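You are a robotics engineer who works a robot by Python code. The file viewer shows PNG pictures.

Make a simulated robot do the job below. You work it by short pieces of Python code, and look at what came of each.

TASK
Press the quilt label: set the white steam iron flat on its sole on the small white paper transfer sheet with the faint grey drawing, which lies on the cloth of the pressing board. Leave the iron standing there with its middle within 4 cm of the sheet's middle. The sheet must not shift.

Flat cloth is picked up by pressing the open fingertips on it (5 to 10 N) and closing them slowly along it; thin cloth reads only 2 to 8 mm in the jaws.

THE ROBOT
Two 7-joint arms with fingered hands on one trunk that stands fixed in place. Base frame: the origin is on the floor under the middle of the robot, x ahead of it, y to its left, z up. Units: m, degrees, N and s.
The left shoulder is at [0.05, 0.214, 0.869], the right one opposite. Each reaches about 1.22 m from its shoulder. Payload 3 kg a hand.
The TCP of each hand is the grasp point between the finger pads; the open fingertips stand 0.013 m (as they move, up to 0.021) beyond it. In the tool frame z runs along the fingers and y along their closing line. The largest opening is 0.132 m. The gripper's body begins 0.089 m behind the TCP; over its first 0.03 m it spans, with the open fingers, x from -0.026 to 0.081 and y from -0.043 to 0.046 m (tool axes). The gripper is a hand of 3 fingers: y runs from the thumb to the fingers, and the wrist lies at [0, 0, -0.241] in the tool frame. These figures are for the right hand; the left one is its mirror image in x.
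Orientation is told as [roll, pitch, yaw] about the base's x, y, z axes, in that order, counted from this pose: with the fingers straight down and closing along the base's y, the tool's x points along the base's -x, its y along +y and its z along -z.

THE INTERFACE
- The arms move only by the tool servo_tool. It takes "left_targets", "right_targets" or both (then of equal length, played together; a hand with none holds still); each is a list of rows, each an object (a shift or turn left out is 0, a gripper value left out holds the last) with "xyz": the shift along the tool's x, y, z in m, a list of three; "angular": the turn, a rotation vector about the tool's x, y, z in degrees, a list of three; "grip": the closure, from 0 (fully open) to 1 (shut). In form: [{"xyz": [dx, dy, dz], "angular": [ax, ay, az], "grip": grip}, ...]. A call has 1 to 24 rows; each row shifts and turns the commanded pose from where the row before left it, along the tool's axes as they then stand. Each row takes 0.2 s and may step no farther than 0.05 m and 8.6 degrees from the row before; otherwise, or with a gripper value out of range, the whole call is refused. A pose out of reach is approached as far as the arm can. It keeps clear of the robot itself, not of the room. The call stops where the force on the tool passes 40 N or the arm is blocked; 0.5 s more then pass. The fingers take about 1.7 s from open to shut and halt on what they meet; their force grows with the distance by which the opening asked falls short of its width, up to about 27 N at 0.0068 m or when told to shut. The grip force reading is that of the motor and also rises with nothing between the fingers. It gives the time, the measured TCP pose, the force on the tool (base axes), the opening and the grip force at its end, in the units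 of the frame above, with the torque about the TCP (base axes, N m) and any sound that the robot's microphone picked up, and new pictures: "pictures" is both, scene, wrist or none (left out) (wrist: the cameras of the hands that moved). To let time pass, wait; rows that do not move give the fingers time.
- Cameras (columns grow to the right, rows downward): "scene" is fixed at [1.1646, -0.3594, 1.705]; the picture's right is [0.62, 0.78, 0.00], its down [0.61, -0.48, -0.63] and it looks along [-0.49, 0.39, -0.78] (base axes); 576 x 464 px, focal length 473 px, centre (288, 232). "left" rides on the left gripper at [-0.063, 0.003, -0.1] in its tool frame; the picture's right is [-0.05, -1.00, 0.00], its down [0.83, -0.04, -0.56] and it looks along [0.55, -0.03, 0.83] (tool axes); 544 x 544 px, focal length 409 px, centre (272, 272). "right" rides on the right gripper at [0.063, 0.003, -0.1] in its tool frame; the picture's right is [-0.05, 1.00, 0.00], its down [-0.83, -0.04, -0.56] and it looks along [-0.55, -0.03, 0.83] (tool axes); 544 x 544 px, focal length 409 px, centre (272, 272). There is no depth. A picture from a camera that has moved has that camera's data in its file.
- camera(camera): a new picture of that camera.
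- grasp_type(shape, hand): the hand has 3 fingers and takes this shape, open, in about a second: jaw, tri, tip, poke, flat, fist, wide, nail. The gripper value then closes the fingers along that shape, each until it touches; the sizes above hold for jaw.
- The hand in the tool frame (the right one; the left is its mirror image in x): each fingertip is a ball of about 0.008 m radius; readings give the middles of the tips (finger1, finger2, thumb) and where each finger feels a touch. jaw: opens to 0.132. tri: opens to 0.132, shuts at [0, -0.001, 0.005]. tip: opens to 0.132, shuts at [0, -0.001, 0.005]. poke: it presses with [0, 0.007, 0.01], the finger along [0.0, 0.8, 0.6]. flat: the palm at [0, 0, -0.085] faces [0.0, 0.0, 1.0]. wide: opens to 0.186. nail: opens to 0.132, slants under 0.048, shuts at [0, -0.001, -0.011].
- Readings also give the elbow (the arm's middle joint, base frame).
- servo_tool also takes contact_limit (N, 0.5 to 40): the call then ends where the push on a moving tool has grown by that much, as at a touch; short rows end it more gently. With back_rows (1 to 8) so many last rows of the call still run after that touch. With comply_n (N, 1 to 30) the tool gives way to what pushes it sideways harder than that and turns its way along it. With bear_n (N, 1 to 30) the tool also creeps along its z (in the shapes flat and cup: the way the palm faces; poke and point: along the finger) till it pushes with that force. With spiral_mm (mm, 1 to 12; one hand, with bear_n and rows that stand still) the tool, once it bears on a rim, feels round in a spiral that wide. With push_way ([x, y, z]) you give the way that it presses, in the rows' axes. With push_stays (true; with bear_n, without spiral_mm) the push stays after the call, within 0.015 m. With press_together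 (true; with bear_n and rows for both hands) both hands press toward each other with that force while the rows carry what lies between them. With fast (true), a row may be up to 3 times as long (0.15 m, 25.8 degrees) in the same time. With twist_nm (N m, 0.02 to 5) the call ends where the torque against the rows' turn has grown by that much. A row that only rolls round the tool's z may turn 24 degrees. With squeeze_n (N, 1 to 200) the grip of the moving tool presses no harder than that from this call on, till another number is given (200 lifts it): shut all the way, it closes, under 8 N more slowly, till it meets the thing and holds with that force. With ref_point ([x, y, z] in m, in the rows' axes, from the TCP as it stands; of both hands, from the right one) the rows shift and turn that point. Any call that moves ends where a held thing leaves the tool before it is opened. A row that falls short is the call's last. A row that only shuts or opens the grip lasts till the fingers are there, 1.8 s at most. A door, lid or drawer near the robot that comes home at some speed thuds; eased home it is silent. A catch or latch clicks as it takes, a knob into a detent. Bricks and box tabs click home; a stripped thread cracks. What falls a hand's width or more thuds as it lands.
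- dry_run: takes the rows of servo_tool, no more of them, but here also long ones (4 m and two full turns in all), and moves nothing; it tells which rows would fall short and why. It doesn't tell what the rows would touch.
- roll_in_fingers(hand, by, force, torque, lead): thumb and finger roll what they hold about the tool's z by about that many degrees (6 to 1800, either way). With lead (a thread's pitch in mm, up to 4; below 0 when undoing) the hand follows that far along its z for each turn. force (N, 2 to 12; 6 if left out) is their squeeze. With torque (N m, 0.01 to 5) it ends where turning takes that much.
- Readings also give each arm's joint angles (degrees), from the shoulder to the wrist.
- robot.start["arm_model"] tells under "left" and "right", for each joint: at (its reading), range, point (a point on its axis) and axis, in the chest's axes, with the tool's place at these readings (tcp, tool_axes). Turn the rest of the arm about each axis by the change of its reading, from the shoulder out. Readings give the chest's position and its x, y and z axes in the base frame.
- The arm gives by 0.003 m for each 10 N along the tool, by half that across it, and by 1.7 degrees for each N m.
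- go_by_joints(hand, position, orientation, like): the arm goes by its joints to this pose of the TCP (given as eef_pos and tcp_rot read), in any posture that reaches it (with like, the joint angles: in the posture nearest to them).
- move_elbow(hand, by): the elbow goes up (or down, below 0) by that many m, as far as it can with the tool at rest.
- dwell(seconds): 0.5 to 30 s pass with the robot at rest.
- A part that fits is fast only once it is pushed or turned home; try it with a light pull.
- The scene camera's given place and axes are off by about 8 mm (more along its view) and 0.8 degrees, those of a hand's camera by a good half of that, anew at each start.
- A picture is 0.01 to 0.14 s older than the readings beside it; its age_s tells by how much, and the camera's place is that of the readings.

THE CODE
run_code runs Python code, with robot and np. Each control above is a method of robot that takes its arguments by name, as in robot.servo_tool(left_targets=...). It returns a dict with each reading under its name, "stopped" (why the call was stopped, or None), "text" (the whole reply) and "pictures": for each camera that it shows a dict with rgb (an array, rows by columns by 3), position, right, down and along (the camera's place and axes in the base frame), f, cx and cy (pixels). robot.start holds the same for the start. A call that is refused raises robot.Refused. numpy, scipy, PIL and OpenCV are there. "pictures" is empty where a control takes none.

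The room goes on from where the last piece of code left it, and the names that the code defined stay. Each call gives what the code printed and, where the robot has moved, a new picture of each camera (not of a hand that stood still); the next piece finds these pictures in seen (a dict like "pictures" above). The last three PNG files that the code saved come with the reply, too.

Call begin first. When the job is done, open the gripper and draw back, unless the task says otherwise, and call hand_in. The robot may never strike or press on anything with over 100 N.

Request:
begin()

```text
The code runs in /workdir/runs/start0.
time: 0.0
left_eef_pos: [0.4688, 0.2531, 1.1727]
left_tcp_rot: [0.0, -0.1, 0.0]
left_ft_force: [0.0, -0.2, 0.1]
left_torque: [-0.01, -0.02, -0.01]
left_finger_gap: 0.1318
left_finger_force: 0.0
left_shape: jaw
left_fingertips: [[-0.0118, 0.0736, 0.0051], [0.0124, 0.0739, 0.0052], [-0.0011, -0.0745, 0.0043]]
left_joint angles: [4.2, 1.4, 0.7, 19.6, -1.5, 32.5, 85.5]
left_elbow: [0.2205, 0.2341, 1.4899]
right_eef_pos: [0.5552, -0.2981, 1.105]
right_tcp_rot: [0.0, 0.0, 0.0]
right_ft_force: [-1.0, 0.1, -0.5]
right_torque: [-0.02, -0.02, -0.01]
right_finger_gap: 0.1317
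right_finger_force: 0.0
right_shape: jaw
right_fingertips: [[0.012, 0.0742, 0.0045], [-0.0123, 0.0735, 0.0049], [0.0003, -0.0748, 0.0039]]
right_joint angles: [-1.6, 5.5, 7.7, 17.9, -14.8, 30.4, -93.2]
right_elbow: [0.3098, -0.2817, 1.4461]
chest position: [-0.0006, 0.0001, 0.9537]
chest axes: [[1.0, 0.0, 0.0], [0.0, 1.0, 0.0], [0.0, 0.0, 1.0]]
at 0 s; pictures: scene, right, left
```

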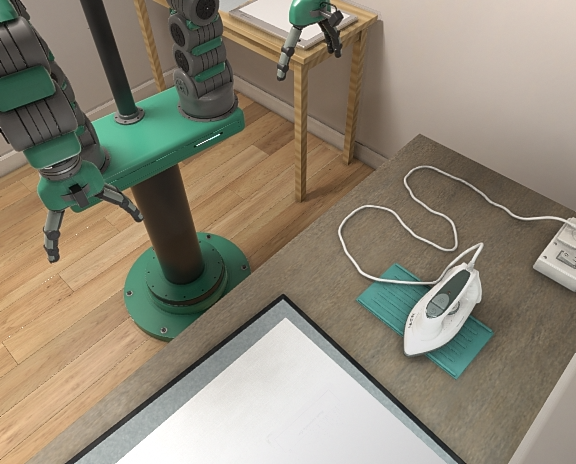

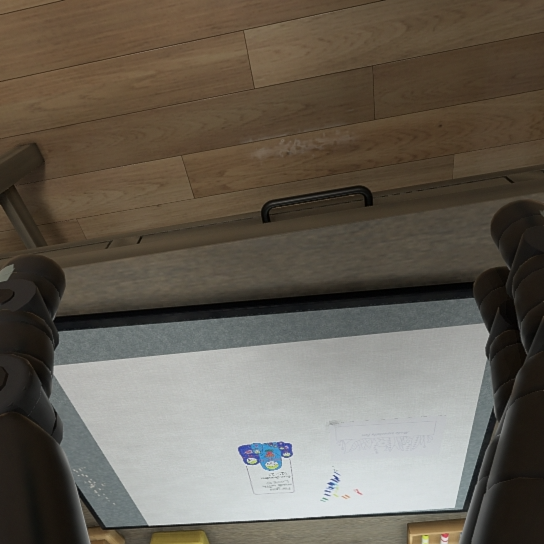

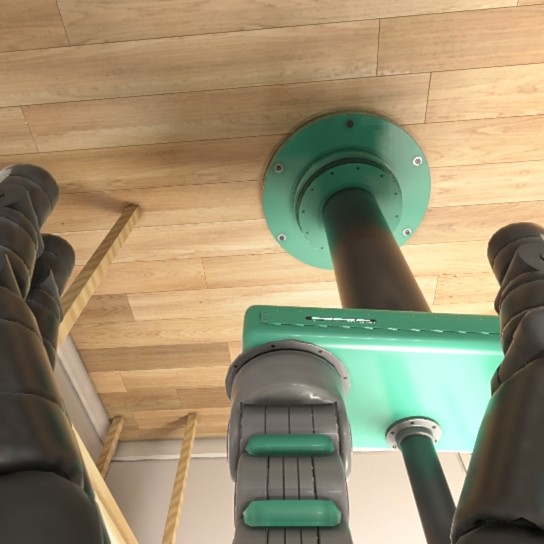

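```python
from PIL import Image
import cv2
print(robot.start.keys())
for k,v in robot.start['pictures'].items():
    print(k,{a:(b if a!='rgb' else b.shape) for a,b in v.items()})
print(robot.start['arm_model'])
def save(p,name,box=None,s=2):
    im=Image.fromarray(p['rgb'] if isinstance(p,dict) else p)
    if box: im=im.crop(box)
    im=im.resize((int(im.width*s),int(im.height*s)),Image.BICUBIC); im.save(name)
P0=robot.start['pictures']
save(P0['scene'],'a.png',(320,130,576,400),4)
save(P0['scene'],'b.png',None,2)
save(P0['right'],'c.png',(200,360,500,544),4)
```

```text
dict_keys(['stopped', 'text', 'time', 'left_eef_pos', 'left_tcp_rot', 'left_ft_force', 'left_torque', 'left_finger_gap', 'left_finger_force', 'left_shape', 'left_fingertips', 'left_joint angles', 'left_elbow', 'right_eef_pos', 'right_tcp_rot', 'right_ft_force', 'right_torque', 'right_finger_gap', 'right_finger_force', 'right_shape', 'right_fingertips', 'right_joint angles', 'right_elbow', 'chest position', 'chest axes', 'pictures', 'arm_model'])
scene {'position': array([ 1.1646, -0.3594,  1.705 ]), 'right': array([0.6234, 0.7819, 0.    ]), 'down': array([ 0.607 , -0.4839, -0.6304]), 'along': array([-0.4929,  0.393 , -0.7763]), 'f': 472.7, 'cx': 288.0, 'cy': 232.0, 'age_s': 0.108, 'rgb': (464, 576, 3)}
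right {'position': array([ 0.493 , -0.2951,  1.2048]), 'right': array([5.080e-02, 9.987e-01, 9.000e-04]), 'down': array([ 0.8296, -0.0427,  0.5569]), 'along': array([ 0.5561, -0.0276, -0.8307]), 'f': 409.3, 'cx': 272.0, 'cy': 272.0, 'age_s': 0.134, 'rgb': (544, 544, 3)}
left {'position': array([0.5318, 0.2574, 1.2721]), 'right': array([ 5.030e-02, -9.987e-01, -2.000e-04]), 'down': array([-0.8315, -0.0421,  0.5539]), 'along': array([-0.5533, -0.0277, -0.8326]), 'f': 409.3, 'cx': 272.0, 'cy': 272.0, 'age_s': 0.118, 'rgb': (544, 544, 3)}
{'left': {'at': [4.22, 1.38, 0.75, 19.58, -1.51, 32.52, 85.48], 'range': [[-141.0, 141.0], [-24.0, 37.0], [-36.0, 36.0], [-17.0, 37.0], [-164.0, 164.0], [-39.0, 39.0], [-172.0, 172.0]], 'point': [[0.05, 0.2137, -0.085], [0.0554, 0.2141, 0.1514], [0.0662, 0.2159, 0.3025], [0.2206, 0.2337, 0.5371], [0.2955, 0.2397, 0.5471], [0.4692, 0.2534, 0.4598], [0.4692, 0.2534, 0.3998]], 'axis': [[0.0, 0.0, 1.0], [-0.2206, 2.9919, 0.0], [-1.9894, -0.1467, 0.1439], [-0.3015, 3.9873, -0.1041], [-0.9882, -0.0782, -0.1316], [-0.2366, 2.9907, 0.0005], [0.0002, -0.0002, 1.0]], 'slides': [False, False, False, False, False, False, False], 'tcp': [0.4692, 0.2535, 0.2185], 'tool_axes': [[-1.0, -0.0001, 0.0002], [-0.0001, 1.0, 0.0002], [-0.0002, 0.0002, -1.0]]}, 'right': {'at': [-1.59, 5.52, 7.74, 17.92, -14.83, 30.38, -93.21], 'range': [[-141.0, 141.0], [-24.0, 37.0], [-36.0, 36.0], [-17.0, 37.0], [-164.0, 164.0], [-39.0, 39.0], [-172.0, 172.0]], 'point': [[0.05, -0.2138, -0.085], [0.0718, -0.2131, 0.1498], [0.115, -0.2221, 0.2944], [0.31, -0.2845, 0.4924], [0.3856, -0.2888, 0.4939], [0.5552, -0.2983, 0.3928], [0.5552, -0.2983, 0.3328]], 'axis': [[0.0, 0.0, -1.0], [-0.0833, 2.9988, 0.0], [1.9164, 0.0532, -0.5696], [0.1967, 3.862, 1.0228], [0.9982, -0.0561, 0.0198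], [0.1683, 2.9953, -0.0004], [0.0001, -0.0001, -1.0]], 'slides': [False, False, False, False, False, False, False], 'tcp': [0.5552, -0.2983, 0.1514], 'tool_axes': [[-1.0, 0.0001, -0.0001], [0.0001, 1.0, -0.0001], [0.0001, -0.0001, -1.0]]}}
at 0 s; pictures: a.png, b.png, c.png
```

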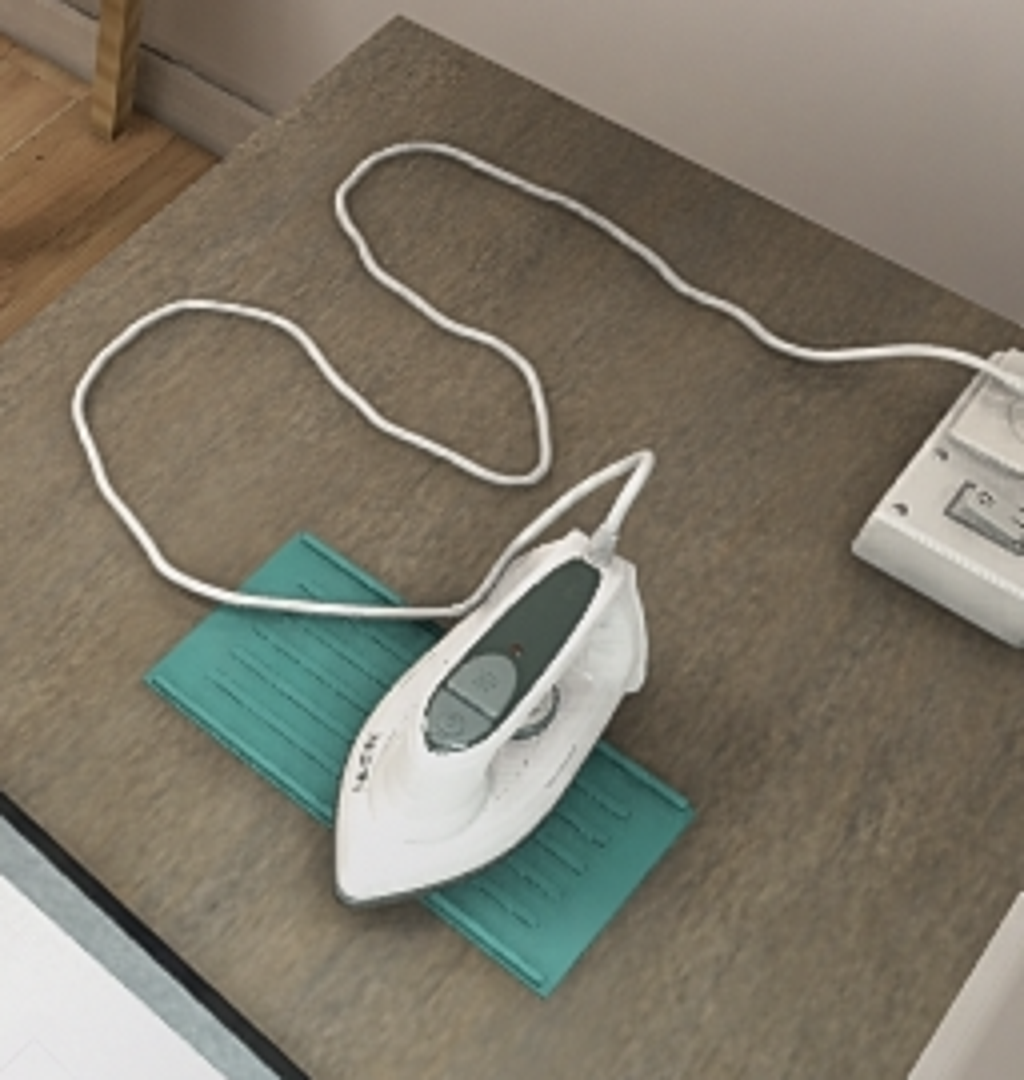

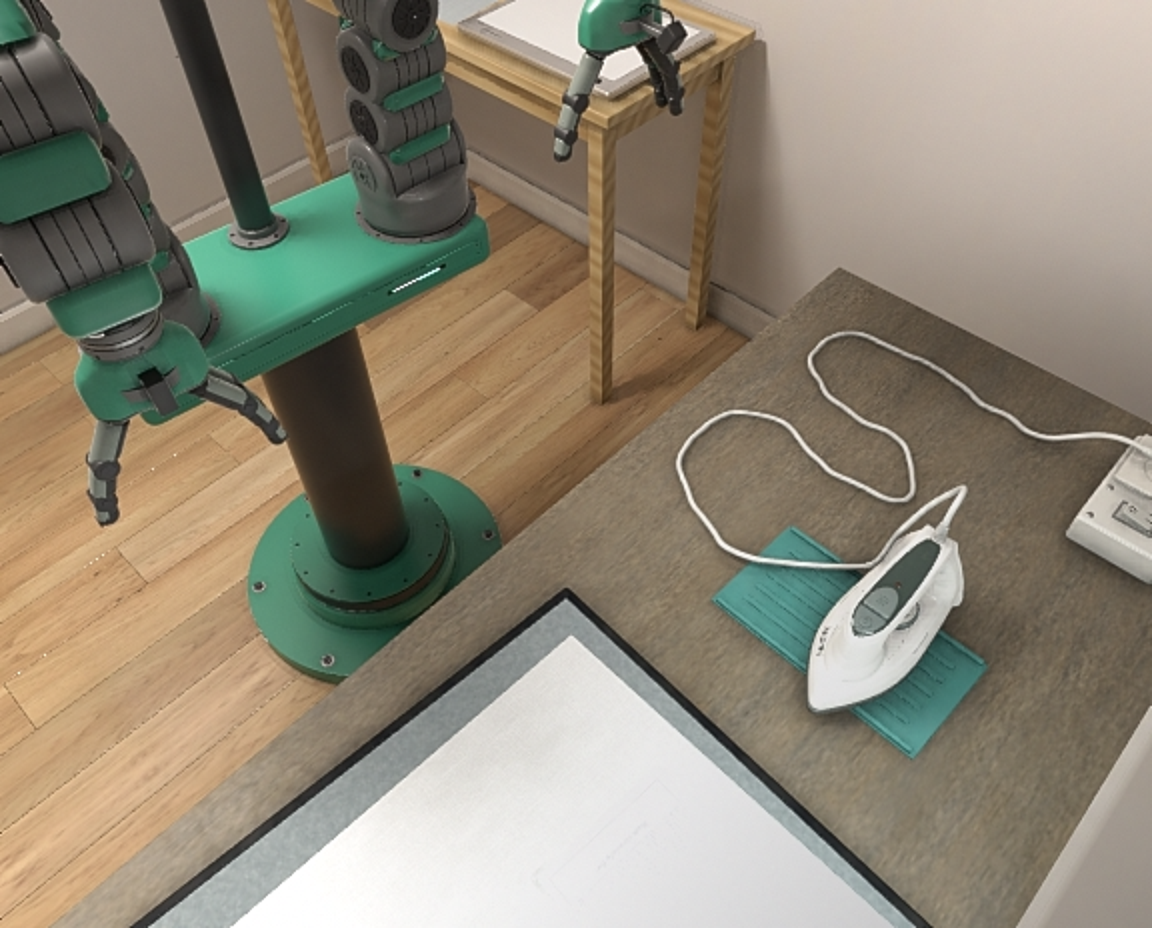

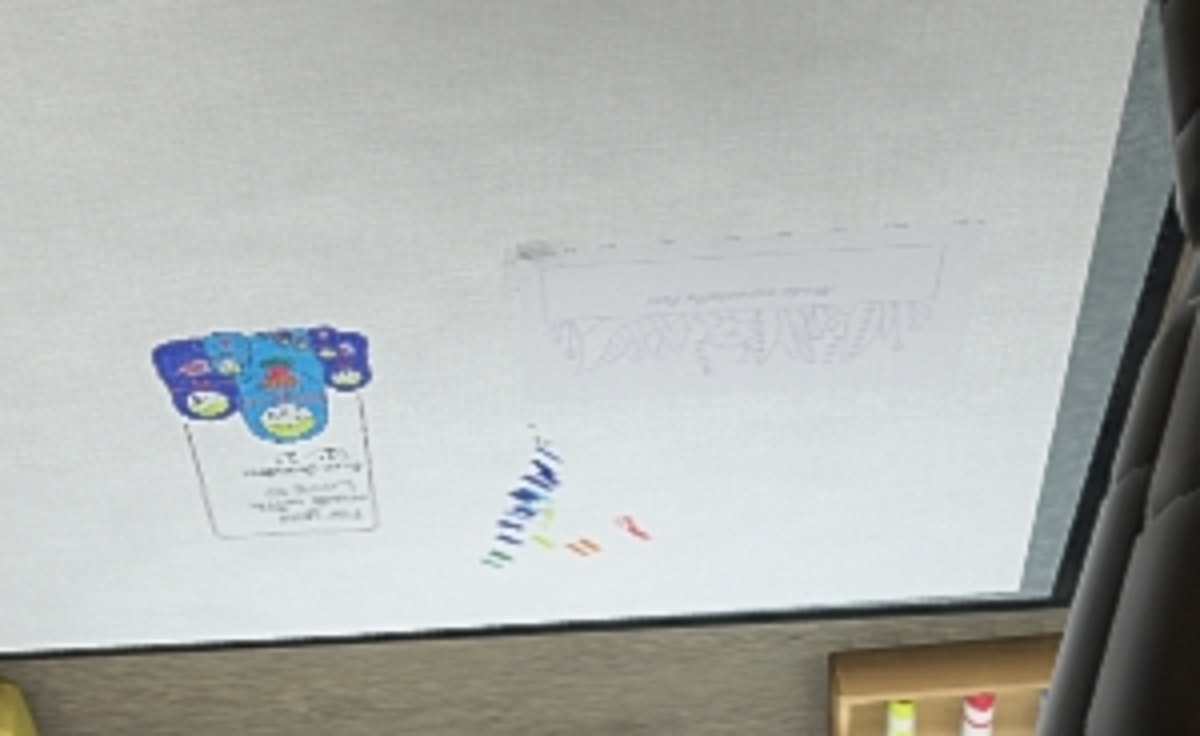

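```python
def ray(p,u,v):
    d=np.array(p['along'])+np.array(p['right'])*(u-p['cx'])/p['f']+np.array(p['down'])*(v-p['cy'])/p['f']
    return np.array(p['position']),d/np.linalg.norm(d)
def onz(p,u,v,z):
    o,d=ray(p,u,v); return o+d*(z-o[2])/d[2]
def tri(obs):
    A=np.zeros((3,3));b=np.zeros(3)
    for p,u,v in obs:
        o,d=ray(p,u,v);M=np.eye(3)-np.outer(d,d);A+=M;b+=M@o
    x=np.linalg.solve(A,b)
    res=[np.linalg.norm(np.cross(x-ray(p,u,v)[0],ray(p,u,v)[1])) for p,u,v in obs]
    return x,np.round(res,4)
def proj(p,X):
    d=np.array(X)-p['position'];z=d@p['along']
    return np.array([p['cx']+p['f']*(d@p['right'])/z,p['cy']+p['f']*(d@p['down'])/z])
np.set_printoptions(precision=4,suppress=True)
def enh(p,name,box,s=4,sig=12,g=12):
    a=p['rgb'].astype(np.float32)
    d=cv2.GaussianBlur(a,(0,0),0.7)-cv2.GaussianBlur(a,(0,0),sig)
    save(np.clip(128+g*d,0,255).astype(np.uint8),name,box,s)
enh(P0['scene'],'a.png',(200,340,420,464),5)
enh(P0['right'],'b.png',(280,380,500,504),5,g=8)
print(tri([(P0['scene'],303,417),(P0['right'],386,438)]))
```

```text
(array([ 0.975 , -0.1734,  0.883 ]), array([0.0024, 0.0024]))
at 0 s; pictures: a.png, b.png
```

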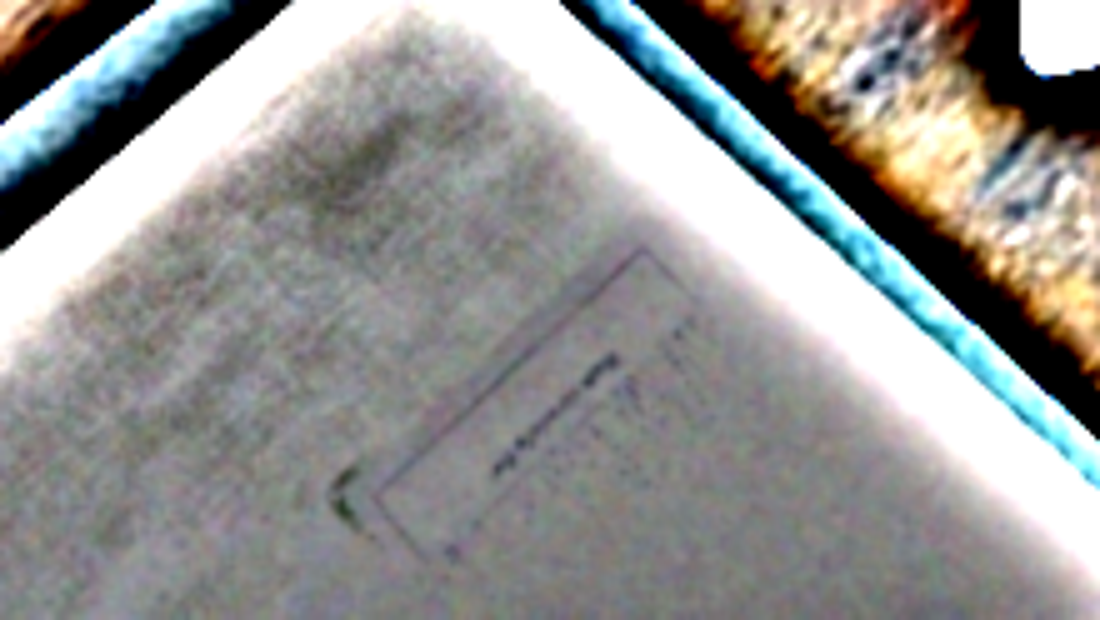

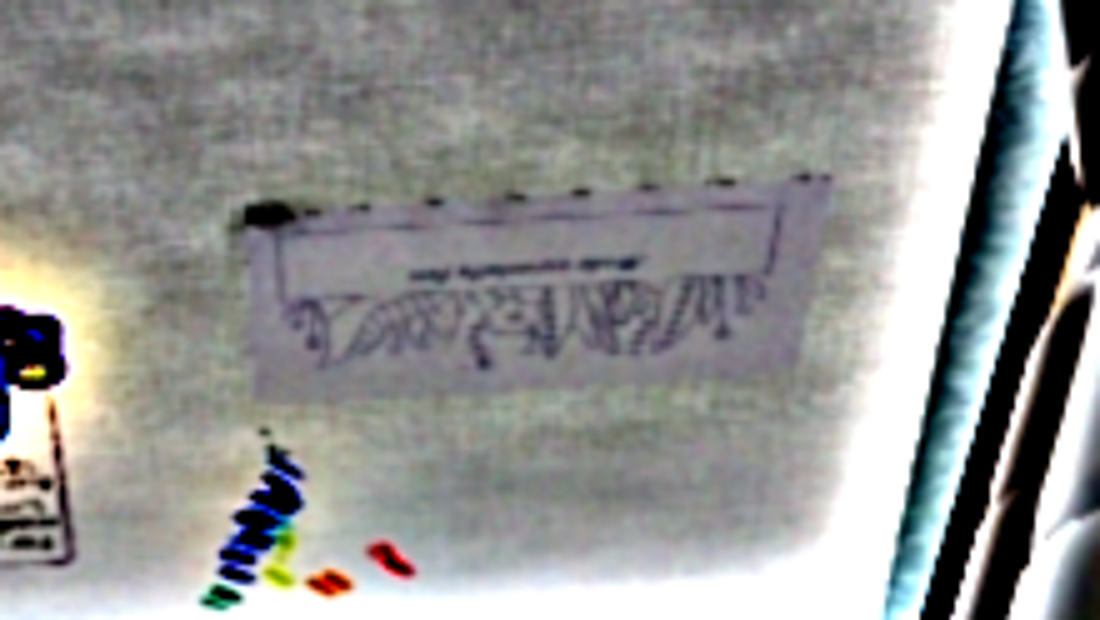

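```python
S,R=P0['scene'],P0['right']
for a,b in [((275.5,438.5),(335.5,427)),((329,390),(436.5,421)),((299,434.5),(362,435.3)),((323.5,411),(408,432.5))]:
    print(tri([(S,*a),(R,*b)]))
for z in (0.86,0.875,0.89):
    print(z)
    C=np.array([onz(R,u,v,z) for u,v in [(329,423),(446,415),(438,454),(331,460)]]);print(C,C.mean(0))
    for n,(u,v) in dict(tip=(405,355),heelR=(480,303),mat1=(357,300),mat2=(396,264),mat3=(493,333),mat4=(457,378),tabc=(420,134),board=(283,295),strip=(533,267)).items():
        print(n,onz(S,u,v,z))
```

```text
(array([ 0.9704, -0.233 ,  0.8682]), array([0.0017, 0.0017]))
(array([ 0.9642, -0.1043,  0.8679]), array([0.0014, 0.0014]))
(array([ 0.9901, -0.1973,  0.8683]), array([0.001, 0.001]))
(array([ 0.9863, -0.1377,  0.8686]), array([0.0005, 0.0005]))
0.86
[[ 0.9724 -0.2423  0.86  ]
 [ 0.9635 -0.0879  0.86  ]
 [ 1.0525 -0.083   0.86  ]
 [ 1.0596 -0.2371  0.86  ]] [ 1.012  -0.1626  0.86  ]
tip [1.0023 0.0545 0.86  ]
heelR [1.0205 0.2595 0.86  ]
mat1 [0.858 0.067 0.86 ]
mat2 [0.8454 0.1966 0.86  ]
mat3 [1.0785 0.2238 0.86  ]
mat4 [1.0928 0.0958 0.86  ]
tabc [0.5826 0.5721 0.86  ]
board [ 0.7535 -0.0449  0.86  ]
strip [1.0364 0.4234 0.86  ]
0.875
[[ 0.9516 -0.2446  0.875 ]
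 [ 0.943  -0.0969  0.875 ]
 [ 1.0282 -0.0922  0.875 ]
 [ 1.0349 -0.2396  0.875 ]] [ 0.9894 -0.1683  0.875 ]
tip [1.0051 0.0472 0.875 ]
heelR [1.0231 0.2485 0.875 ]
mat1 [0.8634 0.0595 0.875 ]
mat2 [0.8511 0.1867 0.875 ]
mat3 [1.08   0.2134 0.875 ]
mat4 [1.094  0.0877 0.875 ]
tabc [0.5929 0.5555 0.875 ]
board [ 0.7608 -0.0504  0.875 ]
strip [1.0387 0.4095 0.875 ]
0.89
[[ 0.9307 -0.2469  0.89  ]
 [ 0.9226 -0.1059  0.89  ]
 [ 1.0038 -0.1014  0.89  ]
 [ 1.0103 -0.2421  0.89  ]] [ 0.9669 -0.1741  0.89  ]
tip [1.008  0.0398 0.89  ]
heelR [1.0256 0.2375 0.89  ]
mat1 [0.8689 0.0519 0.89  ]
mat2 [0.8567 0.1769 0.89  ]
mat3 [1.0815 0.2031 0.89  ]
mat4 [1.0953 0.0796 0.89  ]
tabc [0.6033 0.539  0.89  ]
board [ 0.7681 -0.056   0.89  ]
strip [1.041  0.3956 0.89  ]
at 0 s; pictures: none, as the robot has not moved
```

```python
from scipy.spatial.transform import Rotation as Rot
from scipy.optimize import least_squares
AM=robot.start['arm_model'];CH=np.array(robot.start['chest position'])
def fk(h,q,pts=False):
    m=AM[h];Rr=np.eye(3);t=np.zeros(3);P=[]
    for i in range(7):
        ax=np.array(m['axis'][i]);p=np.array(m['point'][i])
        P.append(Rr@p+t+CH)
        Ri=Rot.from_rotvec(ax*np.radians(q[i]-m['at'][i])).as_matrix()
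        t=t+Rr@(p-Ri@p);Rr=Rr@Ri
    X=Rr@np.array(m['tcp'])+t+CH;T=Rr@np.array(m['tool_axes']).T
    return (X,T,np.array(P)) if pts else (X,T)
R0=np.diag([-1.,1,-1])
def rpy2R(r): return Rot.from_euler('xyz',r,degrees=True).as_matrix()@R0
def R2rpy(T): return Rot.from_matrix(T@R0.T).as_euler('xyz',degrees=True)
def ik(h,X,T,q0=None,n=1,seed=0):
    m=AM[h];rg=np.array(m['range']);rs=np.random.RandomState(seed);best=None
    for k in range(n):
        s=np.array(m['at'] if q0 is None else q0,float) if k==0 else rs.uniform(rg[:,0],rg[:,1])*0.7
        s=np.clip(s,rg[:,0]+.01,rg[:,1]-.01)
        def f(q):
            x,t=fk(h,q);return np.r_[(x-X)*1000,Rot.from_matrix(t@T.T).as_rotvec()*200,(q-s)*1e-3]
        r=least_squares(f,s,bounds=(rg[:,0],rg[:,1]),max_nfev=80)
        e=np.linalg.norm(r.fun[:6])
        if best is None or e<best[0]-0.05: best=(e,r.x)
        if e<0.3: break
    return best
def toolR(z,y):
    z=np.array(z,float);z/=np.linalg.norm(z);y=np.array(y,float);y-=z*(y@z);y/=np.linalg.norm(y)
    return np.c_[np.cross(y,z),y,z]
for h in ('left','right'):
  for name,X in (('iron',[0.97,0.18,0.97]),('sheet',[1.0,-0.14,0.98])):
    for tilt in (0,15,30,45,60):
        a=np.radians(tilt);z=[np.sin(a),0,-np.cos(a)]
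        out=[]
        for sg in (1,-1):
            e,q=ik(h,np.array(X),toolR(z,[sg*np.cos(a),0,sg*np.sin(a)]),n=2)
            out.append((round(e,1),np.round(q).astype(int).tolist()))
        print(h,name,tilt,out)
```

```text
left iron 0 [(np.float64(156.6), [-2, 22, 0, -1, 0, 29, 2]), (np.float64(159.3), [-7, 22, 4, -1, 0, 29, 172])]
left iron 15 [(np.float64(119.0), [-3, 22, 0, -1, -1, 27, 2]), (np.float64(122.0), [-7, 22, 4, -1, 1, 26, 172])]
left iron 30 [(np.float64(83.3), [-3, 23, 0, -1, -1, 24, 2]), (np.float64(86.6), [-8, 23, 5, -1, 2, 24, 172])]
left iron 45 [(np.float64(50.5), [-3, 23, 0, -1, -2, 21, 3]), (np.float64(54.2), [-9, 23, 5, -1, 3, 20, 172])]
left iron 60 [(np.float64(22.8), [-3, 24, 0, -1, -3, 17, 4]), (np.float64(26.4), [-4, 24, 0, 12, -164, 1, -14])]
left sheet 0 [(np.float64(222.8), [-21, 22, 0, -1, 0, 25, 20]), (np.float64(222.9), [-21, 22, 0, -1, 0, 25, -160])]
left sheet 15 [(np.float64(190.6), [-21, 23, 0, -1, -4, 23, 20]), (np.float64(190.7), [-21, 23, 0, -1, -4, 23, -160])]
left sheet 30 [(np.float64(161.3), [-22, 23, -1, -1, -9, 20, 21]), (np.float64(161.4), [-22, 23, -1, -1, -9, 20, -159])]
left sheet 45 [(np.float64(136.5), [-23, 24, -1, -1, -14, 18, 23]), (np.float64(136.6), [-23, 24, -1, -1, -14, 18, -157])]
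left sheet 60 [(np.float64(118.4), [-24, 25, -2, -1, -20, 15, 26]), (np.float64(118.4), [-24, 25, -2, -1, -20, 15, -154])]
right iron 0 [(np.float64(194.6), [-26, 23, 2, -1, -1, 26, 23]), (np.float64(194.7), [-26, 23, 2, -1, -1, 26, -157])]
right iron 15 [(np.float64(161.9), [-27, 23, 1, -1, -6, 24, 23]), (np.float64(161.9), [-27, 23, 1, -1, -6, 24, -157])]
right iron 30 [(np.float64(131.9), [-28, 24, 0, -1, -11, 21, 24]), (np.float64(131.9), [-28, 24, 0, -1, -11, 21, -156])]
right iron 45 [(np.float64(106.1), [-29, 24, 0, -1, -18, 18, 27]), (np.float64(106.2), [-29, 24, 0, -1, -18, 18, -153])]
right iron 60 [(np.float64(87.3), [-30, 25, -1, -1, -27, 15, 33]), (np.float64(87.3), [-30, 25, -1, -1, -27, 15, -147])]
right sheet 0 [(np.float64(161.9), [-8, 22, 2, -1, -1, 28, 4]), (np.float64(162.3), [-6, 22, 0, -1, -1, 28, -172])]
right sheet 15 [(np.float64(124.6), [-8, 23, 1, -1, -2, 26, 4]), (np.float64(125.0), [-6, 23, 0, -1, -3, 26, -172])]
right sheet 30 [(np.float64(89.1), [-8, 23, 1, -1, -3, 23, 5]), (np.float64(89.4), [-7, 23, 0, -1, -4, 23, -172])]
right sheet 45 [(np.float64(56.5), [-8, 24, 1, -1, -5, 20, 5]), (np.float64(56.7), [-7, 24, 0, -1, -6, 20, -172])]
right sheet 60 [(np.float64(29.1), [-9, 25, 1, -1, -7, 16, 7]), (np.float64(29.2), [-8, 25, 1, -1, -8, 16, -172])]
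at 0 s; pictures: none, as the robot has not moved
```

```python
state=dict(robot.start)
def pose(h): return np.array(state[h+'_eef_pos']),rpy2R(state[h+'_tcp_rot'])
def row_to(X0,T0,X,T):
    return {'xyz':(T0.T@(np.array(X)-X0)).tolist(),'angular':np.degrees(Rot.from_matrix(T0.T@T).as_rotvec()).tolist()}
def dry(h,X,T):
    X0,T0=pose(h)
    r=robot.dry_run(**{h+'_targets':[row_to(X0,T0,X,T)]})
    return r
for h,X in (('left',[0.97,0.18,0.97]),('right',[1.0,-0.14,0.98]),('left',[1.0,-0.14,0.98])):
    for tilt in (0,45,70):
        a=np.radians(tilt);z=[np.sin(a),0,-np.cos(a)]
        r=dry(h,X,toolR(z,[np.cos(a),0,np.sin(a)]))
        print(h,X,tilt,r['text'])
print(r.keys())
```

```text
left [0.97, 0.18, 0.97] 0 left hand would fall short: row 1 (row 1: joint 6 at its end (1 is at the shoulder); short by 0.213 m and 35.0 degrees; no clear posture reaches the last pose from here; it does with the tool turned by [0.0, -30.0, 0.0] degrees about the base axes)
left fingertips at the last pose, as now bent (base frame): [[1.044, 0.168, 0.963], [1.044, 0.192, 0.963], [0.895, 0.18, 0.965]]
left [0.97, 0.18, 0.97] 45 every row is in reach
left fingertips at the last pose, as now bent (base frame): [[1.026, 0.168, 1.017], [1.026, 0.192, 1.017], [0.92, 0.18, 0.913]]
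left [0.97, 0.18, 0.97] 70 every row is in reach
left fingertips at the last pose, as now bent (base frame): [[1.0, 0.168, 1.036], [1.0, 0.192, 1.036], [0.948, 0.18, 0.897]]
right [1.0, -0.14, 0.98] 0 right hand would fall short: row 1 (row 1: joint 6 at its end (1 is at the shoulder); short by 0.241 m and 45.0 degrees; no clear posture reaches the last pose from here)
right fingertips at the last pose, as now bent (base frame): [[1.074, -0.128, 0.975], [1.074, -0.152, 0.975], [0.925, -0.14, 0.976]]
right [1.0, -0.14, 0.98] 45 every row is in reach
right fingertips at the last pose, as now bent (base frame): [[1.056, -0.128, 1.029], [1.056, -0.152, 1.029], [0.95, -0.14, 0.924]]
right [1.0, -0.14, 0.98] 70 every row is in reach
right fingertips at the last pose, as now bent (base frame): [[1.03, -0.128, 1.048], [1.03, -0.152, 1.048], [0.978, -0.14, 0.908]]
left [1.0, -0.14, 0.98] 0 left hand would fall short: row 1 (row 1: joint 6 at its end (1 is at the shoulder); short by 0.34 m and 45.0 degrees; no clear posture reaches the last pose from here)
left fingertips at the last pose, as now bent (base frame): [[1.074, -0.152, 0.973], [1.074, -0.128, 0.973], [0.925, -0.14, 0.975]]
left [1.0, -0.14, 0.98] 45 left hand would fall short: row 1 (row 1: the arm can't take that pose from this posture; short by 0.062 m and 9.0 degrees; no clear posture reaches the last pose from here; it does with the tool turned by [0.0, -15.0, 0.0] degrees about the base axes)
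left fingertips at the last pose, as now bent (base frame): [[1.056, -0.152, 1.027], [1.056, -0.128, 1.027], [0.95, -0.14, 0.923]]
left [1.0, -0.14, 0.98] 70 every row is in reach
left fingertips at the last pose, as now bent (base frame): [[1.03, -0.152, 1.046], [1.03, -0.128, 1.046], [0.978, -0.14, 0.907]]
dict_keys(['stopped', 'text', 'every row is in reach', 'left fingertips at the last pose, as now bent (base frame)', 'pictures'])
at 0 s; pictures: scene
```

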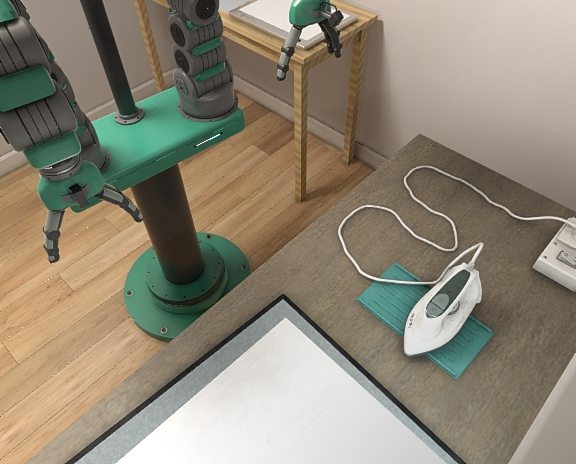

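```python
def upd(r):
    for k,v in r.items():
        if k not in('pictures',): state[k]=v
    return r
def rows_path(X0,T0,wps,step=0.04,astep=7,grip=None):
    rows=[];Xp,Tp=X0,T0
    for X,T in wps:
        X=np.array(X,float);Xa,Ta=Xp,Tp
        rv=Rot.from_matrix(Ta.T@T).as_rotvec()
        n=max(1,int(np.ceil(max(np.linalg.norm(X-Xa)/step,np.degrees(np.linalg.norm(rv))/astep))))
        for i in range(1,n+1):
            Xi=Xa+(X-Xa)*i/n;Ti=Ta@Rot.from_rotvec(rv*i/n).as_matrix()
            r=row_to(Xp,Tp,Xi,Ti)
            if grip is not None:r['grip']=grip
            rows.append(r);Xp,Tp=Xi,Ti
    return rows
def brief(h,r=None):
    s=state
    print(h,'t',s['time'],'pos',s[h+'_eef_pos'],'rot',s[h+'_tcp_rot'],'F',s[h+'_ft_force'],'M',s[h+'_torque'],'gap',s[h+'_finger_gap'],'gf',s[h+'_finger_force'],'q',s[h+'_joint angles'],'stopped',s['stopped'])
def move(h,X,T=None,step=0.04,astep=7,grip=None,verbose=True,**kw):
    X0,T0=pose(h)
    if T is None:T=T0
    rows=rows_path(X0,T0,[(X,T)],step,astep,grip)
    for i in range(0,len(rows),24):
        r=upd(robot.servo_tool(**{h+'_targets':rows[i:i+24]},**kw))
        if r['stopped']:break
    if verbose: brief(h)
    return r
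def cam(c): return robot.camera(camera=c)['pictures'][c]
def Rt(tilt,az=0,roll=0):
    # z tilted forward by tilt toward azimuth az; roll=0: y (fingers) on the far/upper side
    a=np.radians(tilt);T=toolR([np.sin(a),0,-np.cos(a)],[np.cos(a),0,np.sin(a)])
    return Rot.from_euler('z',az,degrees=True).as_matrix()@T@Rot.from_euler('z',roll,degrees=True).as_matrix()
T=Rt(10,0,90);print(T, R2rpy(T))
T=Rt(10,0,-90);print(T, R2rpy(T))
X0,T0=pose('left')
print(robot.dry_run(left_targets=[row_to(X0,T0,[0.6,0.2,1.17],Rt(0)),row_to(np.array([0.6,0.2,1.17]),Rt(0),[0.72,0.16,1.12],Rt(15,0,90))])['text'])
```

```text
[[ 0.9848  0.      0.1736]
 [ 0.     -1.      0.    ]
 [ 0.1736  0.     -0.9848]] [   0.   10. -180.]
[[-0.9848  0.      0.1736]
 [ 0.      1.      0.    ]
 [-0.1736  0.     -0.9848]] [  0. -10.  -0.]
every row is in reach
left fingertips at the last pose, as now bent (base frame): [[0.71, 0.086, 1.111], [0.733, 0.086, 1.117], [0.721, 0.235, 1.115]]
at 0 s; pictures: scene
```

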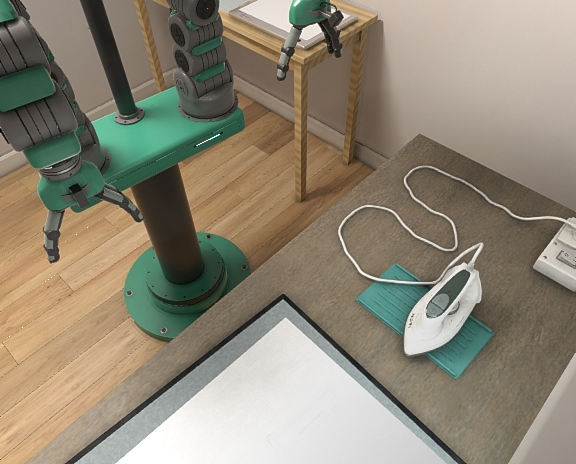

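```python
move('left',[0.62,0.2,1.17],Rt(0))
move('left',[0.80,0.16,1.12],Rt(5,0,90))
V1=cam('left');save(V1,'a.png',None,2)
```

```text
left t 3.1 pos [0.6211, 0.202, 1.1694] rot [-0.2, 0.0, -89.8] F [1.0, -0.2, 0.6] M [-0.01, 0.01, 0.0] gap 0.1318 gf 0.1 q [-12.6, 9.8, 6.1, 9.6, -11.3, 37.2, 2.6] stopped None
left t 5.4 pos [0.7246, 0.1753, 1.1377] rot [0.9, 2.9, -143.4] F [0.2, 0.1, 0.7] M [0.01, 0.02, -0.02] gap 0.1318 gf 0.1 q [-6.6, 16.3, 1.4, 2.5, -3.5, 39.4, -50.7] stopped None
at 5 s; pictures: scene, left, a.png
```

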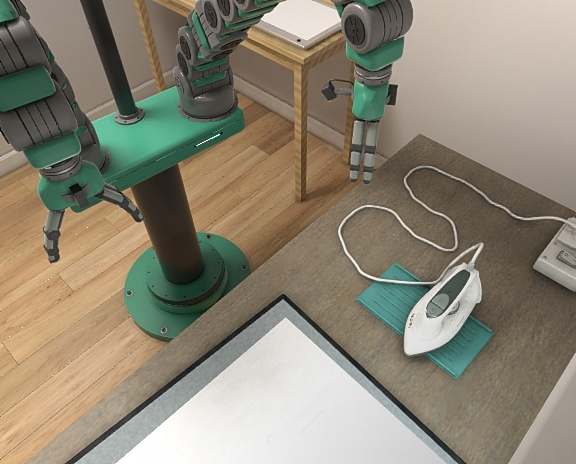

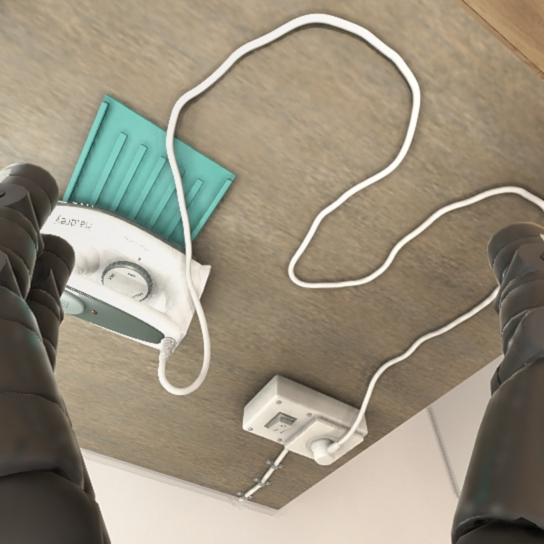

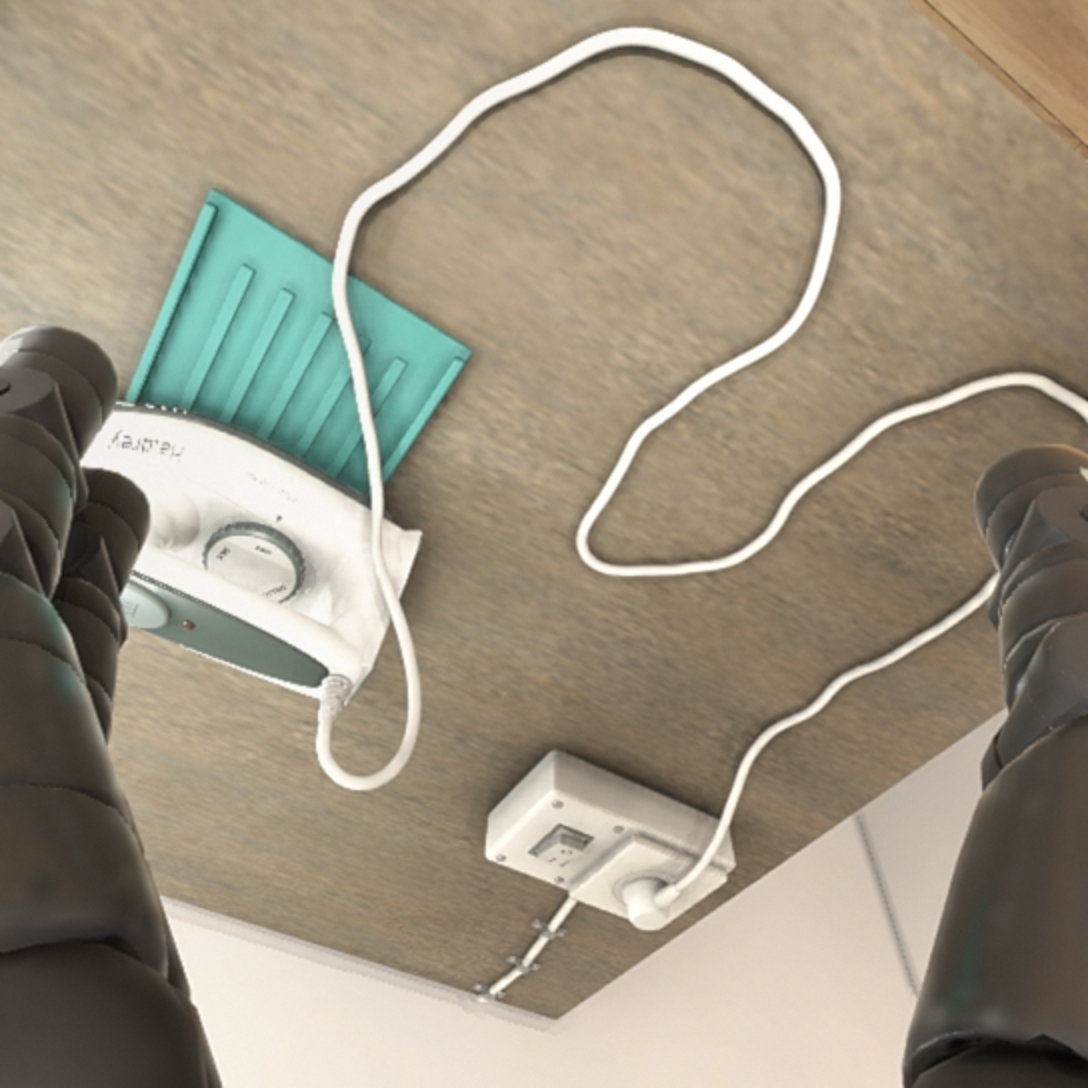

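```python
print(state['text'])
move('left',[0.76,0.15,1.10],Rt(18,0,90))
V2=cam('left');save(V2['rgb'][::-1,::-1],'a.png',None,2)
move('left',[0.76,0.15,0.98],Rt(35,0,90))
V3=cam('left');save(V3['rgb'][::-1,::-1],'b.png',None,2)
```

```text
time: 5.4
left_eef_pos: [0.7246, 0.1753, 1.1377]
left_tcp_rot: [0.9, 2.9, -143.4]
left_ft_force: [0.2, 0.1, 0.7]
left_torque: [0.01, 0.02, -0.02]
left_finger_gap: 0.1318
left_finger_force: 0.1
left_shape: jaw
left_fingertips: [[-0.0118, 0.0736, 0.0051], [0.0124, 0.0739, 0.0052], [-0.0011, -0.0745, 0.0043]]
left_joint angles: [-6.6, 16.3, 1.4, 2.5, -3.5, 39.4, -50.7]
left_elbow: [0.4639, 0.1849, 1.3754]
left hand out of reach, approached as far as the arm can: row 8 (row 8: joint 6 at its end (1 is at the shoulder); short by 0.005 m and 2.0 degrees)
right_eef_pos: [0.5553, -0.298, 1.1049]
right_tcp_rot: [0.0, 0.0, 0.0]
right_ft_force: [0.0, 0.2, 0.0]
right_torque: [0.02, 0.0, 0.02]
right_finger_gap: 0.1317
right_finger_force: 0.1
right_shape: jaw
right_fingertips: [[0.012, 0.0742, 0.0045], [-0.0123, 0.0735, 0.0049], [0.0003, -0.0748, 0.0039]]
right_joint angles: [-1.6, 5.5, 7.7, 17.9, -14.8, 30.4, -93.2]
right_elbow: [0.3105, -0.2853, 1.4483]
left joints allow a turn about the tool's z of: [120.0, -220.0]
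chest position: [-0.0006, 0.0001, 0.9537]
chest axes: [[1.0, 0.0001, 0.0], [-0.0001, 1.0, 0.0], [0.0, 0.0, 1.0]]
left t 7.1 pos [0.7604, 0.1507, 1.0999] rot [-0.2, 17.9, -179.6] F [-0.2, 0.5, 0.6] M [-0.02, 0.0, -0.02] gap 0.1318 gf 0.0 q [-6.3, 12.1, 0.1, 11.7, -2.5, 26.4, -83.3] stopped None
left t 8.2 pos [0.7608, 0.1501, 0.9827] rot [0.1, 35.3, 179.7] F [-0.9, 1.1, 0.5] M [-0.01, -0.02, -0.03] gap 0.1318 gf 0.2 q [-5.3, 9.1, -1.6, 23.7, -3.2, 7.6, -80.0] stopped None
at 8 s; pictures: scene, left, a.png, b.png
```

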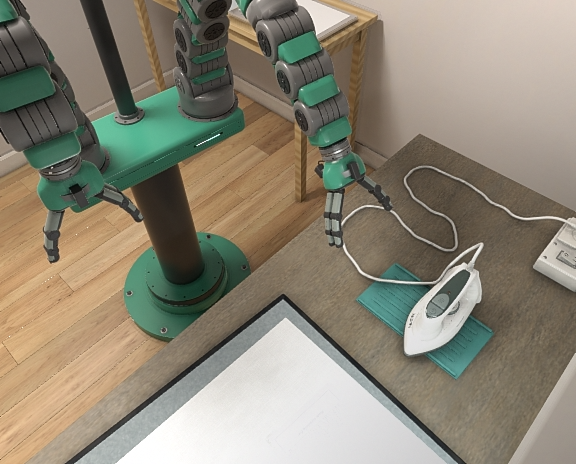

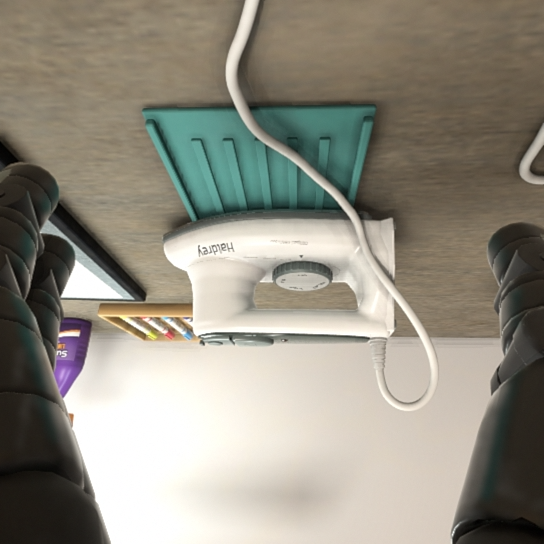

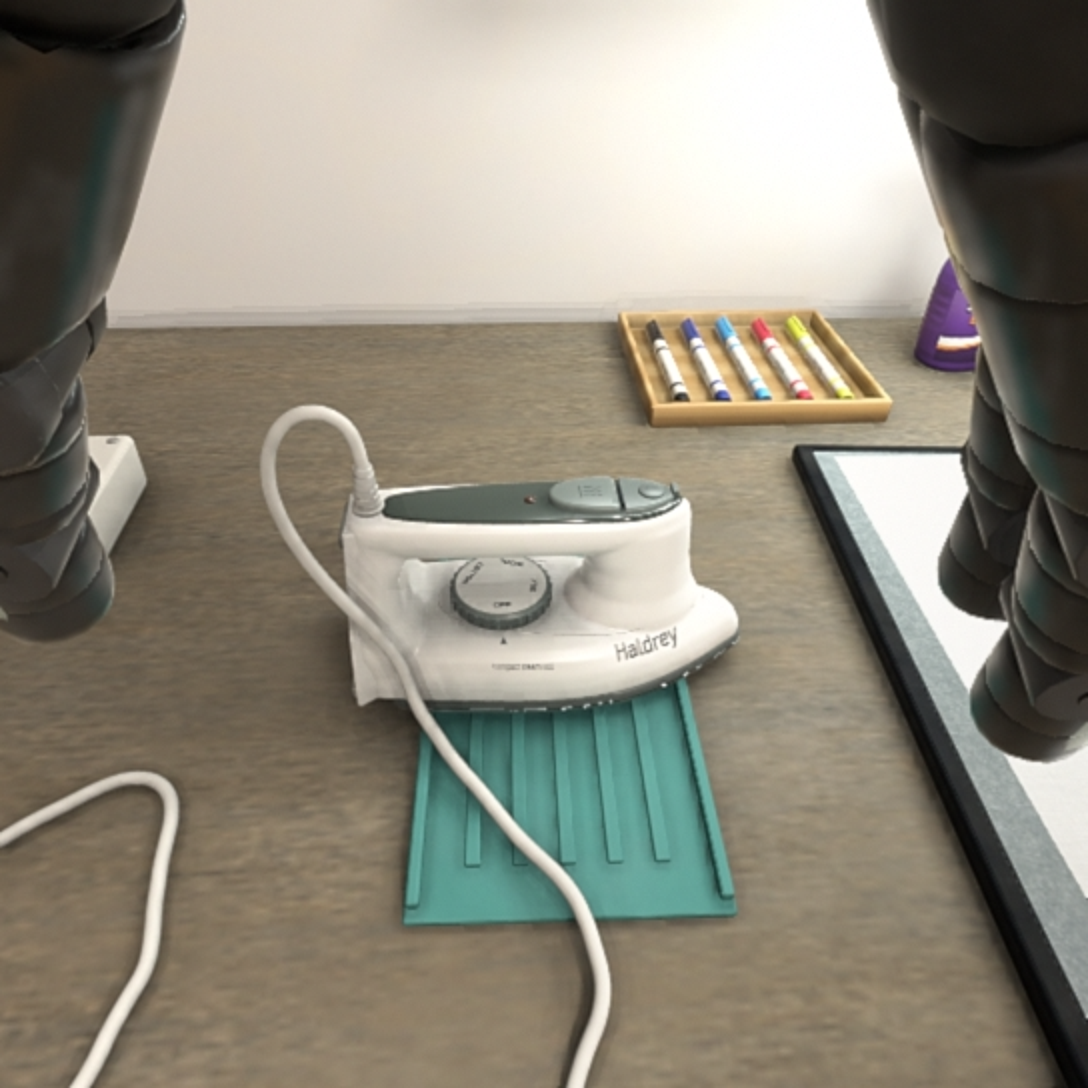

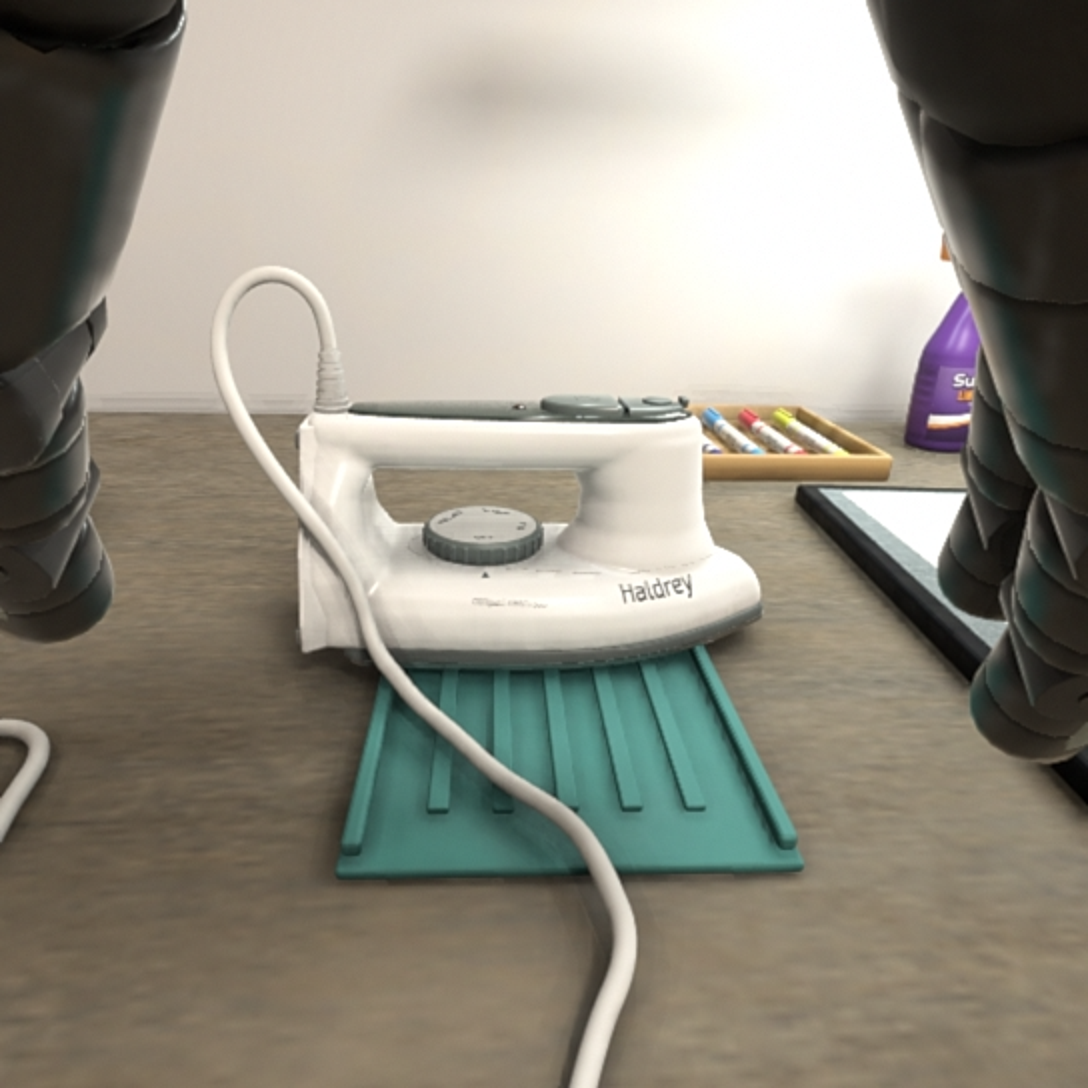

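```python
F=lambda p,U,V:(p,544-U/2,544-V/2)
N=lambda p,U,V:(p,U/2,V/2)
Sx=lambda U,V:(S,320+U/4,130+V/4)
feat=dict(
led=[F(V2,530,498),F(V3,520,407),N(V1,188,624)],
ledS=[F(V2,530,498),F(V3,520,407),N(V1,188,624),Sx(517,651)],
cord=[F(V2,368,508),F(V3,332,407),N(V1,335,680)],
cordtop=[F(V2,312,412),F(V3,272,273),N(V1,360,783)],
tip=[F(V2,739,634),F(V3,762,605)],
tipS=[F(V2,739,634),F(V3,762,605),Sx(343,898)],
heel=[F(V2,360,705),F(V3,303,652),N(V1,421,530)],
m1=[F(V2,404,920),F(V3,337,872),N(V1,471,352)],
m2=[F(V2,737,912),F(V3,803,864),N(V1,213,188)],
m1S=[F(V2,404,920),F(V3,337,872),N(V1,471,352),Sx(303,533)],
mark=[F(V2,504,640),F(V3,485,574),N(V1,279,519)],
off=[F(V2,502,605),F(V3,484,537),N(V1,263,549)],
btn=[F(V2,590,490),F(V3,582,399),Sx(485,681)],
btn2=[F(V2,652,489),F(V3,657,400),Sx(452,722)],
boardc=[F(V2,796,446),F(V3,799,486)],
)
for k,v in feat.items(): print(k,*tri(v))
save(V3['rgb'][::-1,::-1],'a.png',(100,120,400,360),4)
save(V2['rgb'][::-1,::-1],'b.png',(110,180,400,380),4)
```

```text
led [0.9691 0.1669 0.9633] [0.0018 0.0017 0.0023]
ledS [0.9847 0.1674 0.954 ] [0.0008 0.006  0.0053 0.0036]
cord [0.9564 0.2369 0.9632] [0.0019 0.002  0.0028]
cordtop [0.9552 0.2565 1.011 ] [0.0029 0.0008 0.0022]
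tip [0.9799 0.0603 0.8776] [0.0012 0.0012]
tipS [1.0014 0.0547 0.8633] [0.0049 0.0041 0.0017]
heel [0.9133 0.2414 0.8819] [0.0022 0.0012 0.002 ]
m1 [0.8214 0.2044 0.868 ] [0.0024 0.0011 0.0022]
m2 [0.834  0.0768 0.8664] [0.0019 0.0024 0.0033]
m1S [0.8351 0.209  0.8463] [0.0004 0.0062 0.0066 0.0034]
mark [0.9369 0.177  0.9056] [0.0016 0.0016 0.0019]
off [0.9499 0.1787 0.9156] [0.0015 0.0017 0.002 ]
btn [0.9892 0.1407 0.9595] [0.0018 0.005  0.0037]
btn2 [0.9937 0.1109 0.9594] [0.0026 0.004  0.0024]
boardc [ 1.1725 -0.0042  0.876 ] [0.0011 0.0011]
at 8 s; pictures: a.png, b.png
```

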